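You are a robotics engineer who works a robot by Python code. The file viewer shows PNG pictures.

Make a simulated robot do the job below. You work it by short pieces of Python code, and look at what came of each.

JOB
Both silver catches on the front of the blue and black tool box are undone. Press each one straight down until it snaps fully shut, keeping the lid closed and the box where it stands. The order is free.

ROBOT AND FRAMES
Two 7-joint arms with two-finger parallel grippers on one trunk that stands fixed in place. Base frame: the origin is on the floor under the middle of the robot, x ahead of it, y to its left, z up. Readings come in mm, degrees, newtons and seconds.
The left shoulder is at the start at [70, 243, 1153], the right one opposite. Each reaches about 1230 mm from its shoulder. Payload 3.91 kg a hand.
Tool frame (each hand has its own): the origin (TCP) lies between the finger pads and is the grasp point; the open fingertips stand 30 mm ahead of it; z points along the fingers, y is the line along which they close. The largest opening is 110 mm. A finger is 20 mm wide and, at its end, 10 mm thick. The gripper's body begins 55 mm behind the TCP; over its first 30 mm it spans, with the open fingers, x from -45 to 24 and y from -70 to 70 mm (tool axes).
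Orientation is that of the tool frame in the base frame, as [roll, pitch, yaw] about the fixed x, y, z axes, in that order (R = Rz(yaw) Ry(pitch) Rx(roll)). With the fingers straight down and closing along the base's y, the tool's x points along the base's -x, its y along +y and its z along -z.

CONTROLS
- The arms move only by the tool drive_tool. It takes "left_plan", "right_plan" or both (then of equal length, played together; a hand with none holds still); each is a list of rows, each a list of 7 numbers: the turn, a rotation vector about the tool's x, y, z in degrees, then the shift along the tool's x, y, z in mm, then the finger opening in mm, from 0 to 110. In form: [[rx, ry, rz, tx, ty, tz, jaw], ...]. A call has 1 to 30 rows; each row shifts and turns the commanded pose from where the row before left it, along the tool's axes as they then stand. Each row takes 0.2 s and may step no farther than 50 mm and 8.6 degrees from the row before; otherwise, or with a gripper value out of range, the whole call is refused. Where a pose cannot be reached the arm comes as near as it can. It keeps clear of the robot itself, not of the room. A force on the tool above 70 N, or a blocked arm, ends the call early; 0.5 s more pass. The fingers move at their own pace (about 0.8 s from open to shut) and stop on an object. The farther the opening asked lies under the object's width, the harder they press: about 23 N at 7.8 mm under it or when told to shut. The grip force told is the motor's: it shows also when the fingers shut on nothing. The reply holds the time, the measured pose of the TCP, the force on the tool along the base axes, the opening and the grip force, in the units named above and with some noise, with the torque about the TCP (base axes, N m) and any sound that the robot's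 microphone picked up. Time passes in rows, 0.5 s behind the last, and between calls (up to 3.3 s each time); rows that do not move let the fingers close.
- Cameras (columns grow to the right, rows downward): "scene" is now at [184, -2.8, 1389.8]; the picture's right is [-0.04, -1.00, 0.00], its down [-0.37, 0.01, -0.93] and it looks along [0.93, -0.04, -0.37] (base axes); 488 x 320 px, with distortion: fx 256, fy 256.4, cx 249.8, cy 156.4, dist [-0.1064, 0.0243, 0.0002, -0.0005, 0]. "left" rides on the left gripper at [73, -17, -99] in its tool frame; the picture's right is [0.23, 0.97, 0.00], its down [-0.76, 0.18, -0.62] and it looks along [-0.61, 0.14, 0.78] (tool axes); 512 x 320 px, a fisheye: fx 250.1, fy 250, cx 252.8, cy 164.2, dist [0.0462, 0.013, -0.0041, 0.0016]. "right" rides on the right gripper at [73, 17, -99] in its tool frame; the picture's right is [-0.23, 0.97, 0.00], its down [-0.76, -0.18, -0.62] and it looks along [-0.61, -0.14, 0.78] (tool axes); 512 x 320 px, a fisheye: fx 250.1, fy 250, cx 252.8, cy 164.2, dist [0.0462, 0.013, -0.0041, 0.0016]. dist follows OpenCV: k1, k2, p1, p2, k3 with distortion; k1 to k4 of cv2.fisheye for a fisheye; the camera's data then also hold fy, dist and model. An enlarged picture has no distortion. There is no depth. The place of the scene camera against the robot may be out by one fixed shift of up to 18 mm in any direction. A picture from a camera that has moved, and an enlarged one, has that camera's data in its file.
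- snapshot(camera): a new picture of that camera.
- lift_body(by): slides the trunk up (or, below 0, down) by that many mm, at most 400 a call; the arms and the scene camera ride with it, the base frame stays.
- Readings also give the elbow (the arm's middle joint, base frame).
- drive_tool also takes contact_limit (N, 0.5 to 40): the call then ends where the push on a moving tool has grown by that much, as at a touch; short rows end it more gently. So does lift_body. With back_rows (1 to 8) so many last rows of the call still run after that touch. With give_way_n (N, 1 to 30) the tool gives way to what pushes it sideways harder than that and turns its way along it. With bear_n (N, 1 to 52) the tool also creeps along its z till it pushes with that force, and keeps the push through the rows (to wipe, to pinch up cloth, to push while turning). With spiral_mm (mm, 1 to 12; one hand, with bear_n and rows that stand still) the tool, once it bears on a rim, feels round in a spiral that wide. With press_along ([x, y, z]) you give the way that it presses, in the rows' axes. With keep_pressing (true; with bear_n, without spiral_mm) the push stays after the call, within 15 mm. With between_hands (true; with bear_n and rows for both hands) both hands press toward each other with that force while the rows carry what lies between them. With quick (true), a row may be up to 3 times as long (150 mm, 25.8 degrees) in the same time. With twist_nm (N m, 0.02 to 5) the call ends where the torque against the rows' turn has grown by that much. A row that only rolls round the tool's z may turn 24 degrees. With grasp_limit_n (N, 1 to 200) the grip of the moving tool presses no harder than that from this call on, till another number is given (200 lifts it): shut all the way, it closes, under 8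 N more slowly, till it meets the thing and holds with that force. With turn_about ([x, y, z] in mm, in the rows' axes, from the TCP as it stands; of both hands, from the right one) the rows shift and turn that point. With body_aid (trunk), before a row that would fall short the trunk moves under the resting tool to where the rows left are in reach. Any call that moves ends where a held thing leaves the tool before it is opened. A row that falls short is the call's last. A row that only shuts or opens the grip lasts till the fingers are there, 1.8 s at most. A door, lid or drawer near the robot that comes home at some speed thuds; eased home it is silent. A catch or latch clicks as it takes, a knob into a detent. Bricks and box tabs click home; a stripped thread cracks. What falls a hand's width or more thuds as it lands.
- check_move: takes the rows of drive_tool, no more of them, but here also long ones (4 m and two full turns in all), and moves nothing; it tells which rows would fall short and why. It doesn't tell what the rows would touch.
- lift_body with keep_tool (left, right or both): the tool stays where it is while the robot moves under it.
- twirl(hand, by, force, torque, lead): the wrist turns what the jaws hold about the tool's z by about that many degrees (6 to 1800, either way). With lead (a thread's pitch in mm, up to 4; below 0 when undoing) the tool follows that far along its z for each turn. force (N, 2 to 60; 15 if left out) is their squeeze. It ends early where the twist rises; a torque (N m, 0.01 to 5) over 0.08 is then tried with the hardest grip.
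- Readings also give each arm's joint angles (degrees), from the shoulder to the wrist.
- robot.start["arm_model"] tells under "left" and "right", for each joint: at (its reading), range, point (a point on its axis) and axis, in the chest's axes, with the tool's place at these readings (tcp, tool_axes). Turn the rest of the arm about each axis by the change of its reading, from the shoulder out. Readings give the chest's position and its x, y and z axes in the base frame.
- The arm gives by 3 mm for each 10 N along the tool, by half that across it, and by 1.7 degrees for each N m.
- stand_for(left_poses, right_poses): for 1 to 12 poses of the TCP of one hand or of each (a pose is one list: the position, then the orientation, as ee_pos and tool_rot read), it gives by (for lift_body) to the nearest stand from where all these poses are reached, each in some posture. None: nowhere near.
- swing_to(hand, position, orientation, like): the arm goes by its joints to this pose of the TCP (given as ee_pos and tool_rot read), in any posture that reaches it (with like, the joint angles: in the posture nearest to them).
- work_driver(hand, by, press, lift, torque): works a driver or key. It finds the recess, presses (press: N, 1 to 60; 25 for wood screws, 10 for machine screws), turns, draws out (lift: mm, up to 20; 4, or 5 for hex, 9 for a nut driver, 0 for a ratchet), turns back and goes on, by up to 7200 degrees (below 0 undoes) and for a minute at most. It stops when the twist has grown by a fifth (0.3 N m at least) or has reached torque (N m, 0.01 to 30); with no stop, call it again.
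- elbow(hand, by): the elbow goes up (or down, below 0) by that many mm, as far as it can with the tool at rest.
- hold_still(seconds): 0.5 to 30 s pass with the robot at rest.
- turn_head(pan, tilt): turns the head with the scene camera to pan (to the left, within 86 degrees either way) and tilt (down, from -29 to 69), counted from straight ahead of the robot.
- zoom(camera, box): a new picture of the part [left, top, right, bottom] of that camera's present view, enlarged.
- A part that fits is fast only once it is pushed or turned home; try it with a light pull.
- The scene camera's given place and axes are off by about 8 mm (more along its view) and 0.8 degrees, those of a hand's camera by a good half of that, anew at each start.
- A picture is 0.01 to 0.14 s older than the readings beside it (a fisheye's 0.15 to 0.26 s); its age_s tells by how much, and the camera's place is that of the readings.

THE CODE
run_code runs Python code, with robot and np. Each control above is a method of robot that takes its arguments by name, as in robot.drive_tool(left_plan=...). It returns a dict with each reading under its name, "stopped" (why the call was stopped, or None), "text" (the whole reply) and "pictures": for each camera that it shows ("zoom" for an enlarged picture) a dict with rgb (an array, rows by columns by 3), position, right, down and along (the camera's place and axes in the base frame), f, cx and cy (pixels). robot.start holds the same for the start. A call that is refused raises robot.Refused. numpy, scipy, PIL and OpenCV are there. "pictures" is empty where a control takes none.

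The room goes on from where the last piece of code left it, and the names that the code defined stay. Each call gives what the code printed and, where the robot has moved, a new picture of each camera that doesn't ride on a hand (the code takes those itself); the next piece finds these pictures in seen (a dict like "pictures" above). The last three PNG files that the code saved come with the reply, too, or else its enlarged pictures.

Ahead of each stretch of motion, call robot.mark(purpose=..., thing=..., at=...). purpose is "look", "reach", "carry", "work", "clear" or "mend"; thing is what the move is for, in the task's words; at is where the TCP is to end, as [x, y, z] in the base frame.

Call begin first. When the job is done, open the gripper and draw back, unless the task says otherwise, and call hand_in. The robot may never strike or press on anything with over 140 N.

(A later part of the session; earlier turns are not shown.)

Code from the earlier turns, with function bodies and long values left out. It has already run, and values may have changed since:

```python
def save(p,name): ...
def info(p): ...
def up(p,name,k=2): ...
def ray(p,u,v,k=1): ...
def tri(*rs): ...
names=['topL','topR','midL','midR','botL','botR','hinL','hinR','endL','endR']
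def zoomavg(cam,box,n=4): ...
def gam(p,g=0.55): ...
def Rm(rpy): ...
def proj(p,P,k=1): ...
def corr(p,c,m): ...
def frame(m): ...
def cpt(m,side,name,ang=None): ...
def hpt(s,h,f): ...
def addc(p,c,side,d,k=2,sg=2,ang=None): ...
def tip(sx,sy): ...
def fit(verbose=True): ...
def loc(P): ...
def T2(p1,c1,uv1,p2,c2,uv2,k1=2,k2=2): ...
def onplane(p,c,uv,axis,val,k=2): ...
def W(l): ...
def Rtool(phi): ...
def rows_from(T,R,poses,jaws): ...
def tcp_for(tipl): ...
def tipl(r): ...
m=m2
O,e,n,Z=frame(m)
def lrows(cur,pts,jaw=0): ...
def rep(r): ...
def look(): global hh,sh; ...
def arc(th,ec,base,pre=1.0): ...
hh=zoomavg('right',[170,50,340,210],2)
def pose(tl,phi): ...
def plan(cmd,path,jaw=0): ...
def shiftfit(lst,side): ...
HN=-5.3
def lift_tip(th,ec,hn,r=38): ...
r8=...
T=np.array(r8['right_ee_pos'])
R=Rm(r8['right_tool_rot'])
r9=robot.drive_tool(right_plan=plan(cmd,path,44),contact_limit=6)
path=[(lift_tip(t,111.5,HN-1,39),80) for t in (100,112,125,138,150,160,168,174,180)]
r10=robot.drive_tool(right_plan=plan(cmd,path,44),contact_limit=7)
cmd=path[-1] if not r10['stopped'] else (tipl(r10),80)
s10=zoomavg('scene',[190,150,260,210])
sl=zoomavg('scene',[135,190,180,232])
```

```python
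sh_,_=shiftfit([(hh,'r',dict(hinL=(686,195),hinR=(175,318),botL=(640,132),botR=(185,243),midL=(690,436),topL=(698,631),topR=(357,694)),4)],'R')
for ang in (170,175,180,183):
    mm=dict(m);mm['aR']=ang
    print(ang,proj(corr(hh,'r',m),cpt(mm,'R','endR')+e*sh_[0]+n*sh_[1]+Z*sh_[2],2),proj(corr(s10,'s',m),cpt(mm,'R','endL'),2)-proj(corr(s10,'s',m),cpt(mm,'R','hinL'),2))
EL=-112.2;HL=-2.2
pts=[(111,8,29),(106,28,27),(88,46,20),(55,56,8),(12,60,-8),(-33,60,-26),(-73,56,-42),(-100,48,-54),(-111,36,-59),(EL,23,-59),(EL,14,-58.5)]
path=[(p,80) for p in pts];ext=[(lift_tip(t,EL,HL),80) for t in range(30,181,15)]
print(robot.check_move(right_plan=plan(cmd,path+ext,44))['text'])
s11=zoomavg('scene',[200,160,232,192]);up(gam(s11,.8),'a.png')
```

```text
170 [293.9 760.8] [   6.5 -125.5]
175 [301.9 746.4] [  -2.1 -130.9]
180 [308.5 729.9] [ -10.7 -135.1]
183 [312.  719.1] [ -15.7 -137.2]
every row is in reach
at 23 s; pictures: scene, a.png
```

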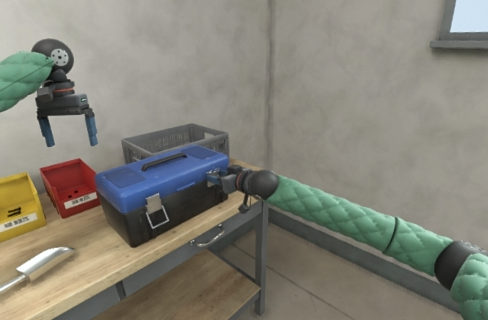

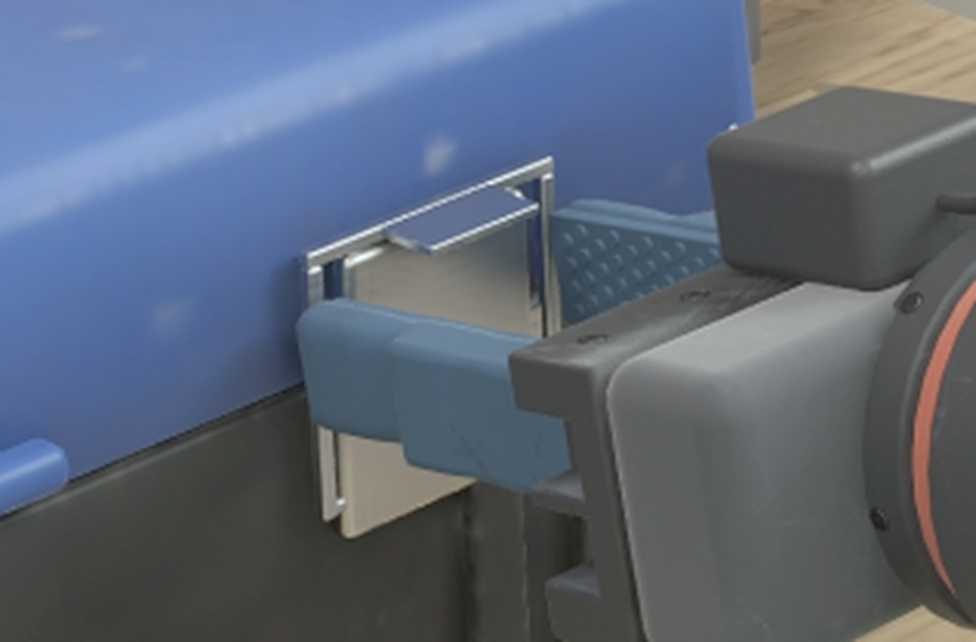

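```python
robot.mark(purpose='reach',thing='left silver catch of the tool box',at=[float(v) for v in pose(*path[-1])[0]])
r11=robot.drive_tool(right_plan=plan(cmd,path,44));rep(r11);cmd=path[-1]
look()
s12=zoomavg('scene',[195,160,240,200]);up(gam(s12,.8),'a.png')
for nm in ('endR','hinR','botR','botL','midL'): print(nm,proj(corr(hh,'r',m),cpt(m,'L',nm),2))
```

```text
t 25.4 stopped None tip [-111.9   15.5  -58.7] F(e,n,z) [-0.5  0.2  0.6] rot [-178.7, 80.1, -133.5]
endR [302.2 772.5]
hinR [423.8 933.5]
botR [435.9 896. ]
botL [765.4 840.3]
midL [ 789.3 1008.3]
at 25 s; pictures: scene, b.png, c.png, a.png
```

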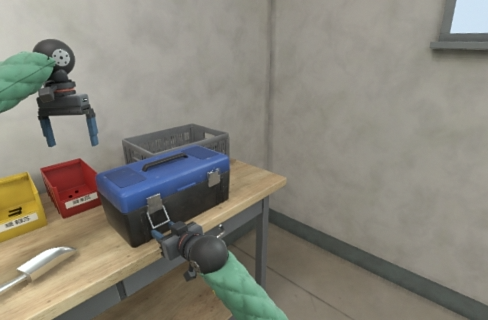

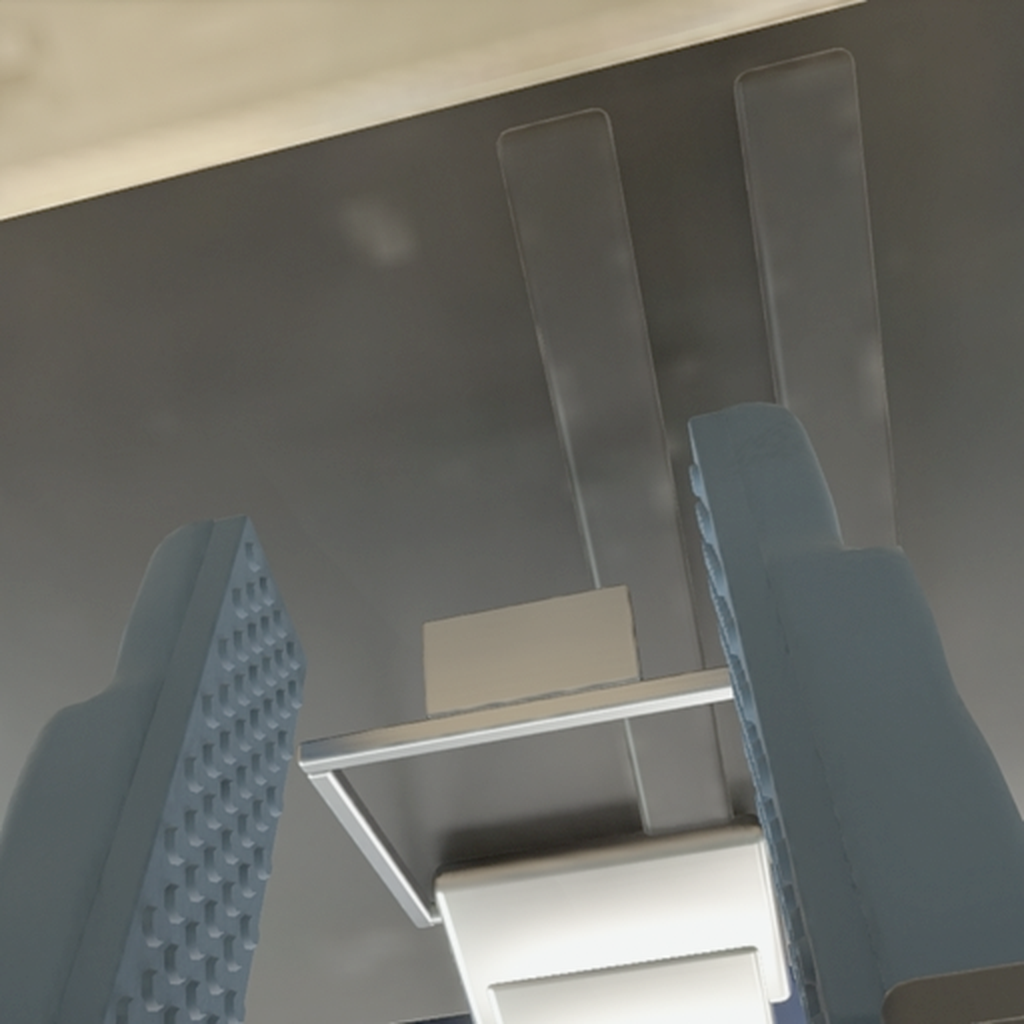

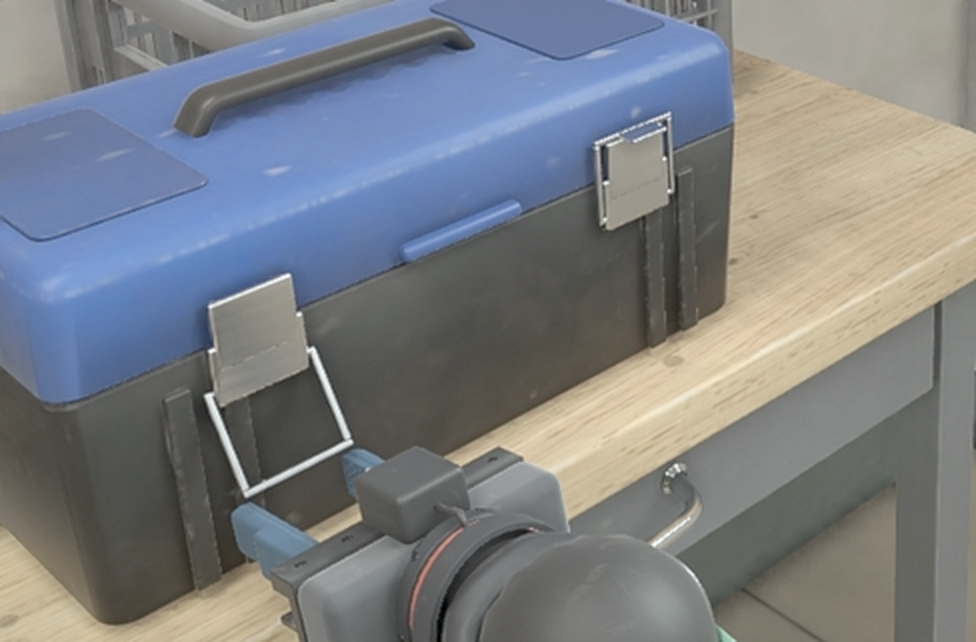

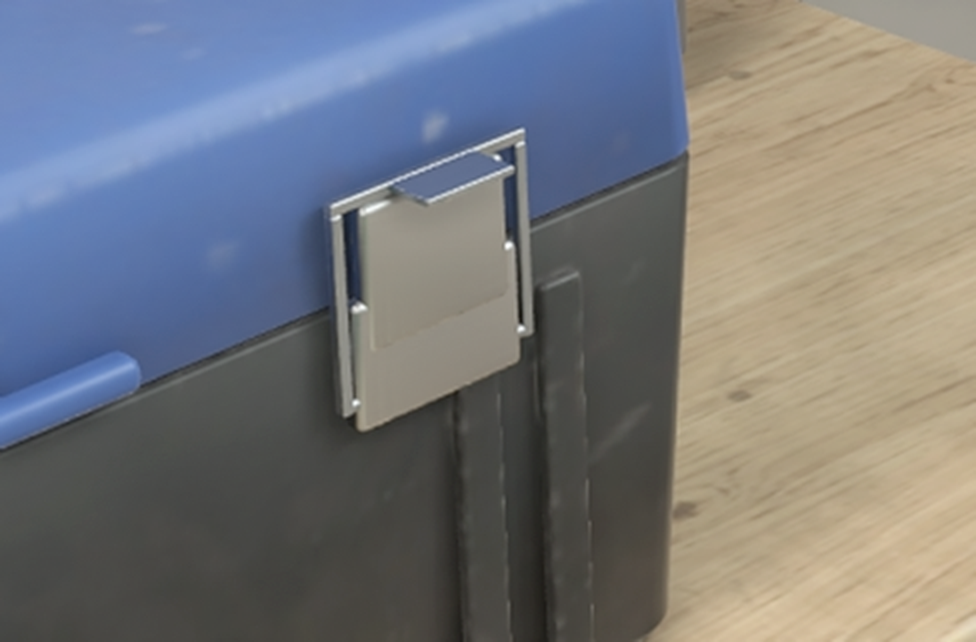

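```python
path=[(lift_tip(t,EL-0.2,-2.8),80) for t in (30,37,45,55,65,77,90)]+[(lift_tip(t,EL-0.2,-3.2,39),80) for t in (100,112,125,138,150,160,168,174,180)]
robot.mark(purpose='work',thing='left silver catch of the tool box',at=[float(v) for v in pose(*path[-1])[0]])
r12=robot.drive_tool(right_plan=plan(cmd,path,44),contact_limit=7);rep(r12)
cmd=path[-1] if not r12['stopped'] else (tipl(r12),80)
look()
s13=zoomavg('scene',[132,183,182,228]);up(gam(s13,.8),'a.png')
```

```text
t 30.7 stopped None tip [-112.2    1.2   29.3] F(e,n,z) [-0.1 -0.1 -1. ] rot [-178.7, 80.0, -133.6]
   heard: click
at 31 s; pictures: scene, b.png, c.png, a.png
```

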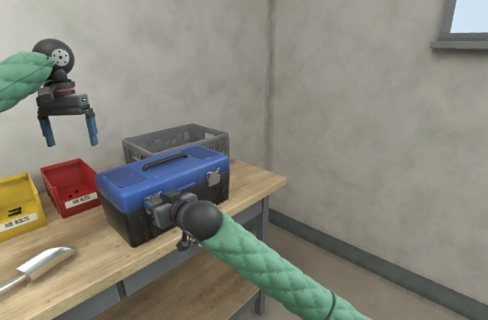

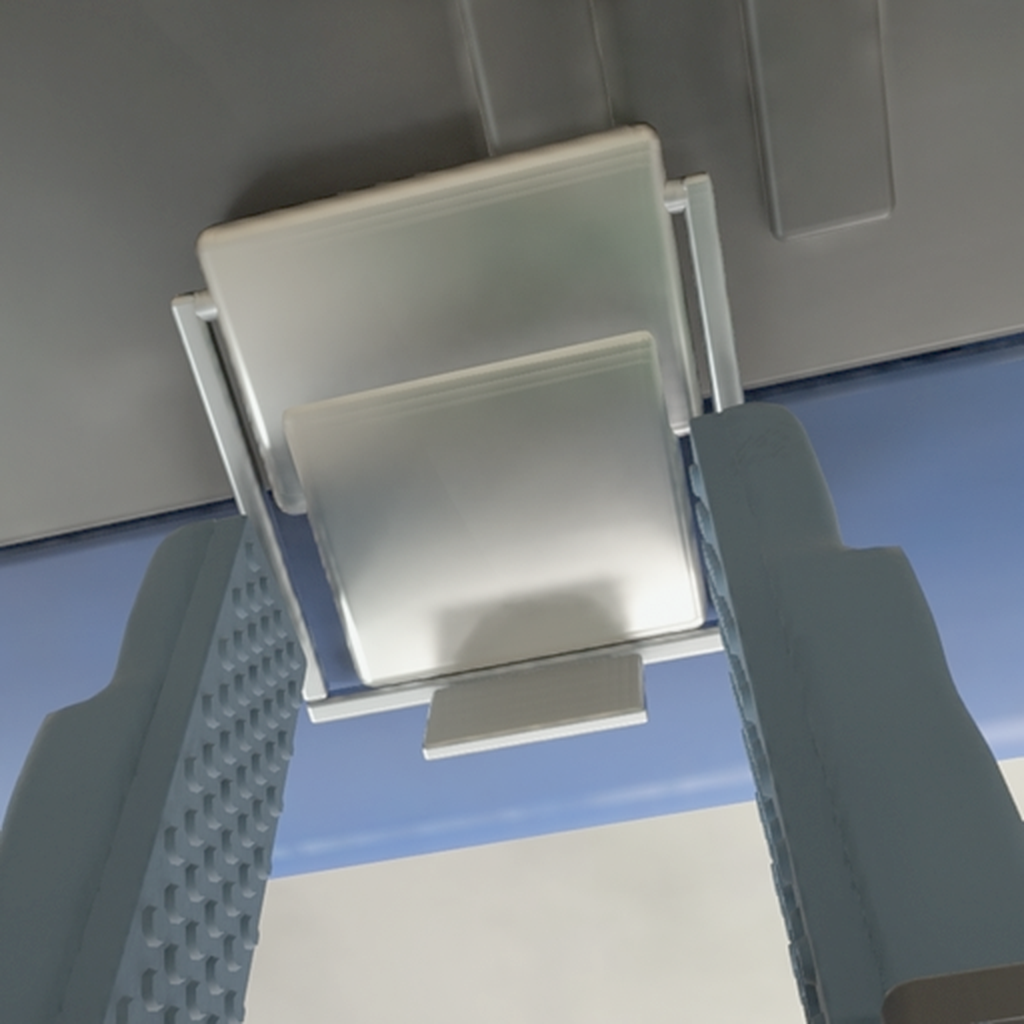

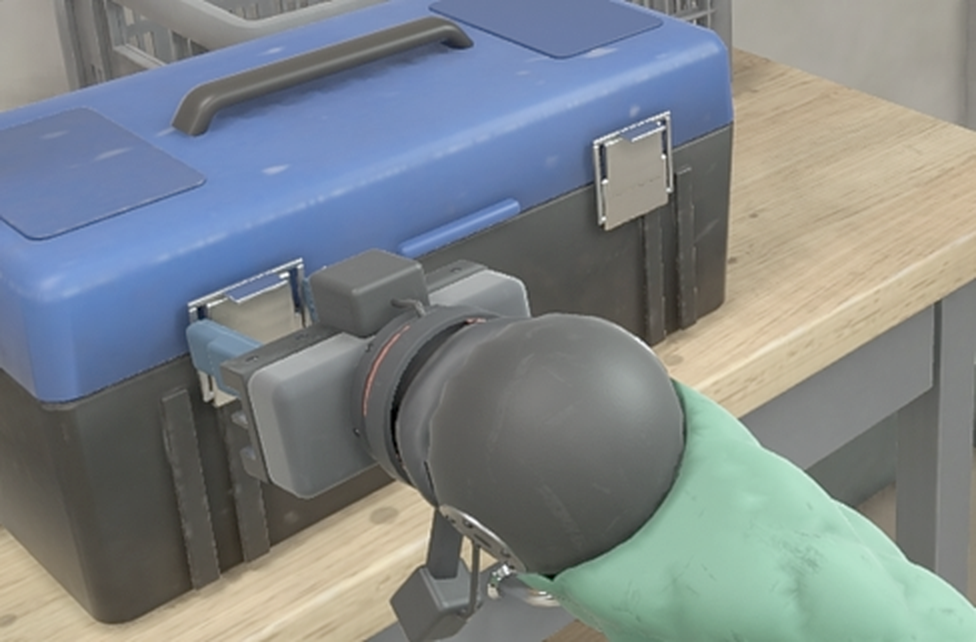

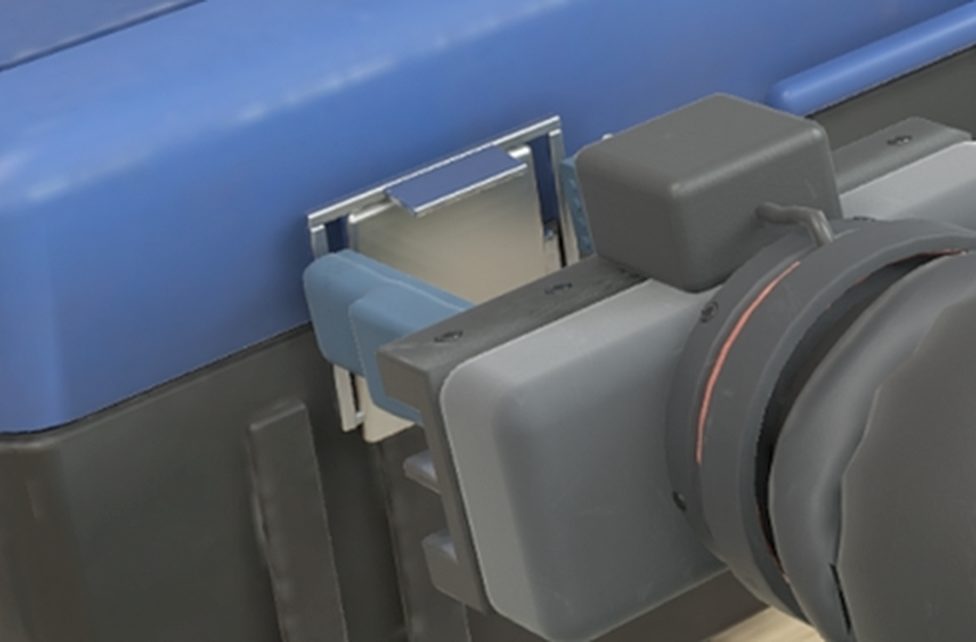

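```python
pts=[(EL,10,29),(EL,32,29),(EL+2,68,31),(EL+6,108,34),(EL+10,140,37),(EL+12,155,38)]
path=[(p,80) for p in pts];rows=plan(cmd,path,110);rows[0][6]=44
print(robot.check_move(right_plan=rows)['text'])
robot.mark(purpose='clear',thing='tool box',at=[float(v) for v in pose(*path[-1])[0]])
r13=robot.drive_tool(right_plan=rows);rep(r13);print(r13['right_gripper_width'])
f0=zoomavg('scene',[90,140,240,250]);up(gam(f0,.8),'a.png',3)
f1=zoomavg('scene',[135,186,175,220]);up(gam(f1,.8),'b.png')
f2=zoomavg('scene',[197,163,232,193]);up(gam(f2,.8),'c.png')
mm=dict(m);mm['aL']=mm['aR']=180
for s,p in (('L',f1),('R',f2)):
    print(s,[(nm,proj(corr(p,'s',m),cpt(mm,s,nm),2).round()) for nm in ('endL','endR','hinL','hinR')])
```

```text
every row is in reach
t 32.3 stopped None tip [-99.6 155.2  37. ] F(e,n,z) [-0.4 -0.8 -0.6] rot [-179.2, 79.8, -134.0]
109.5
L [('endL', array([280., 242.])), ('endR', array([611., 112.])), ('hinL', array([332., 512.])), ('hinR', array([642., 376.]))]
R [('endL', array([345., 225.])), ('endR', array([604., 123.])), ('hinL', array([366., 495.])), ('hinR', array([612., 387.]))]
at 32 s; pictures: scene, a.png, b.png, c.png
```

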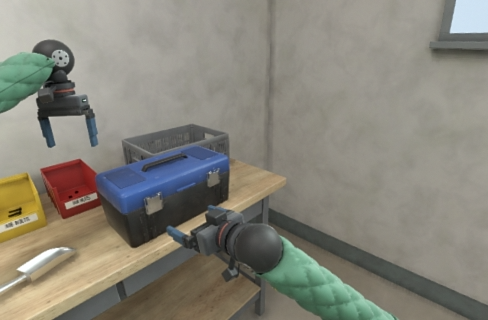

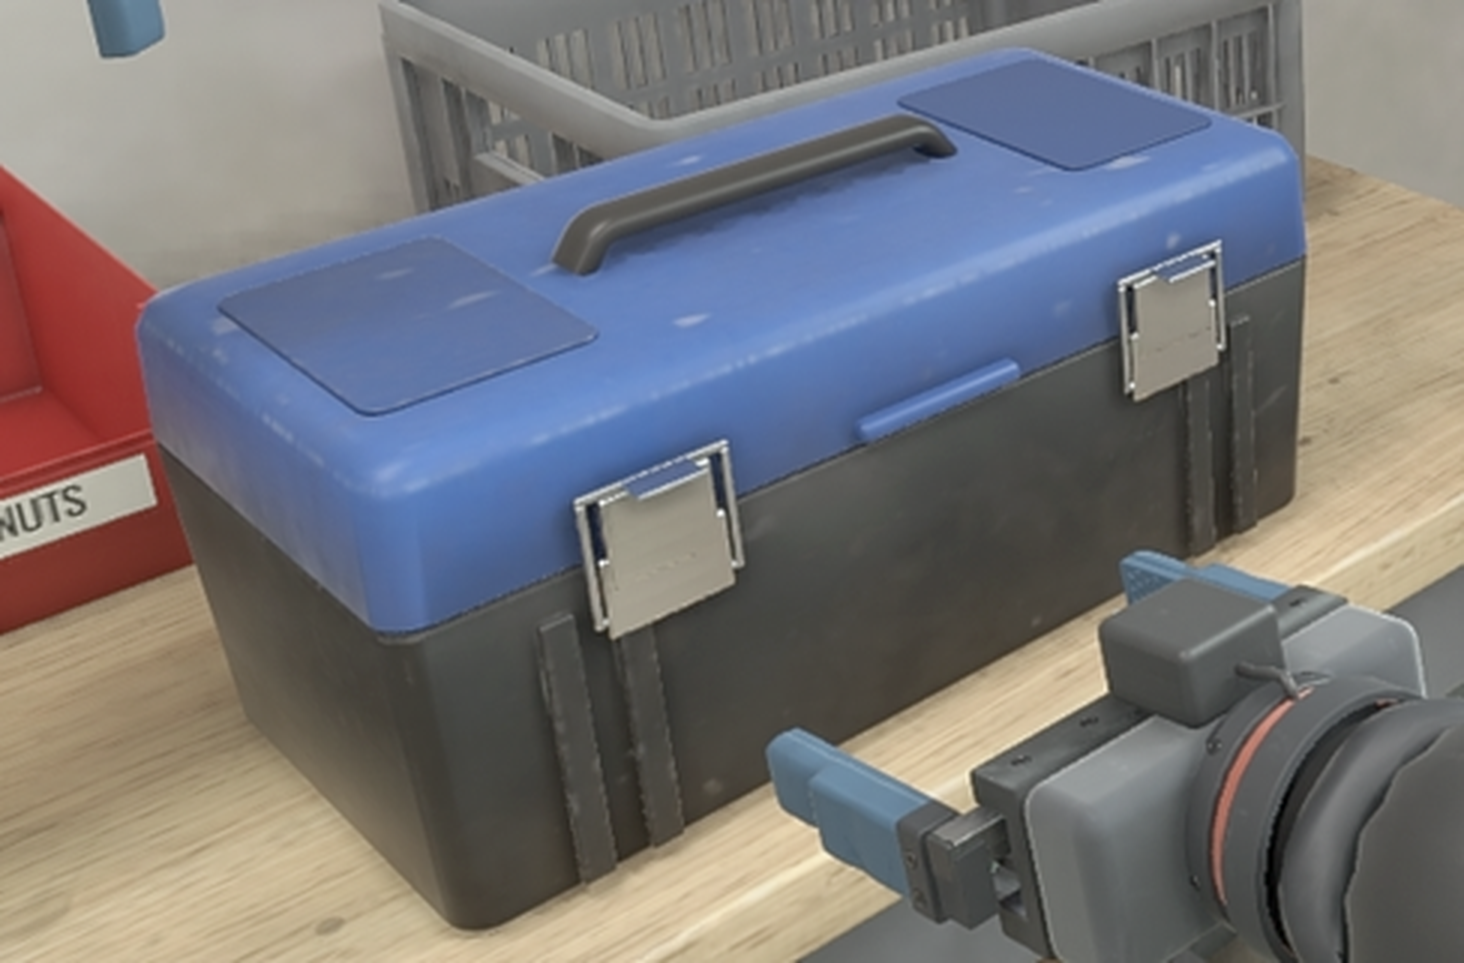

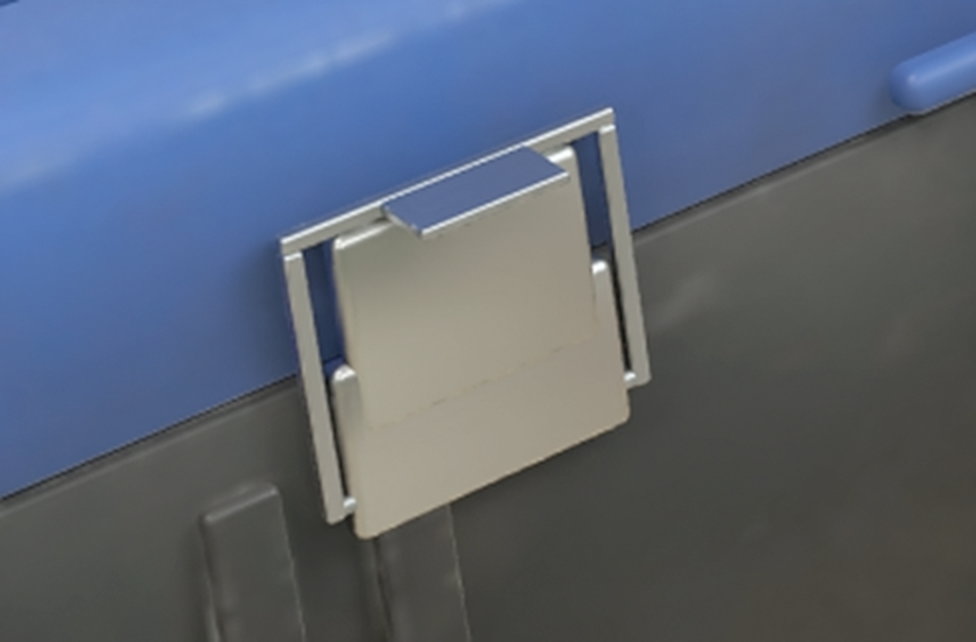

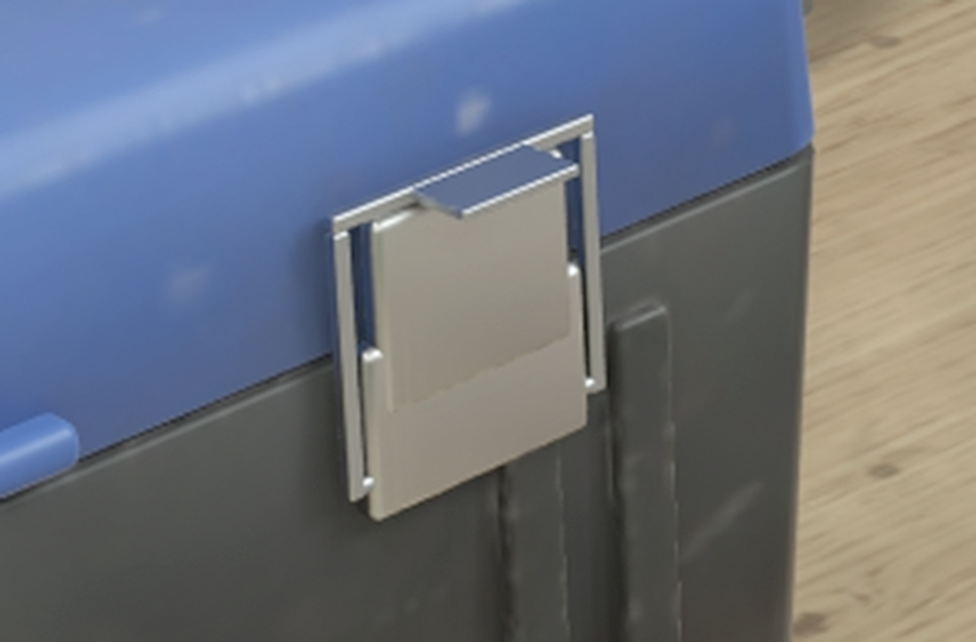

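Request:
hand_in()

```text
Handed in.
```

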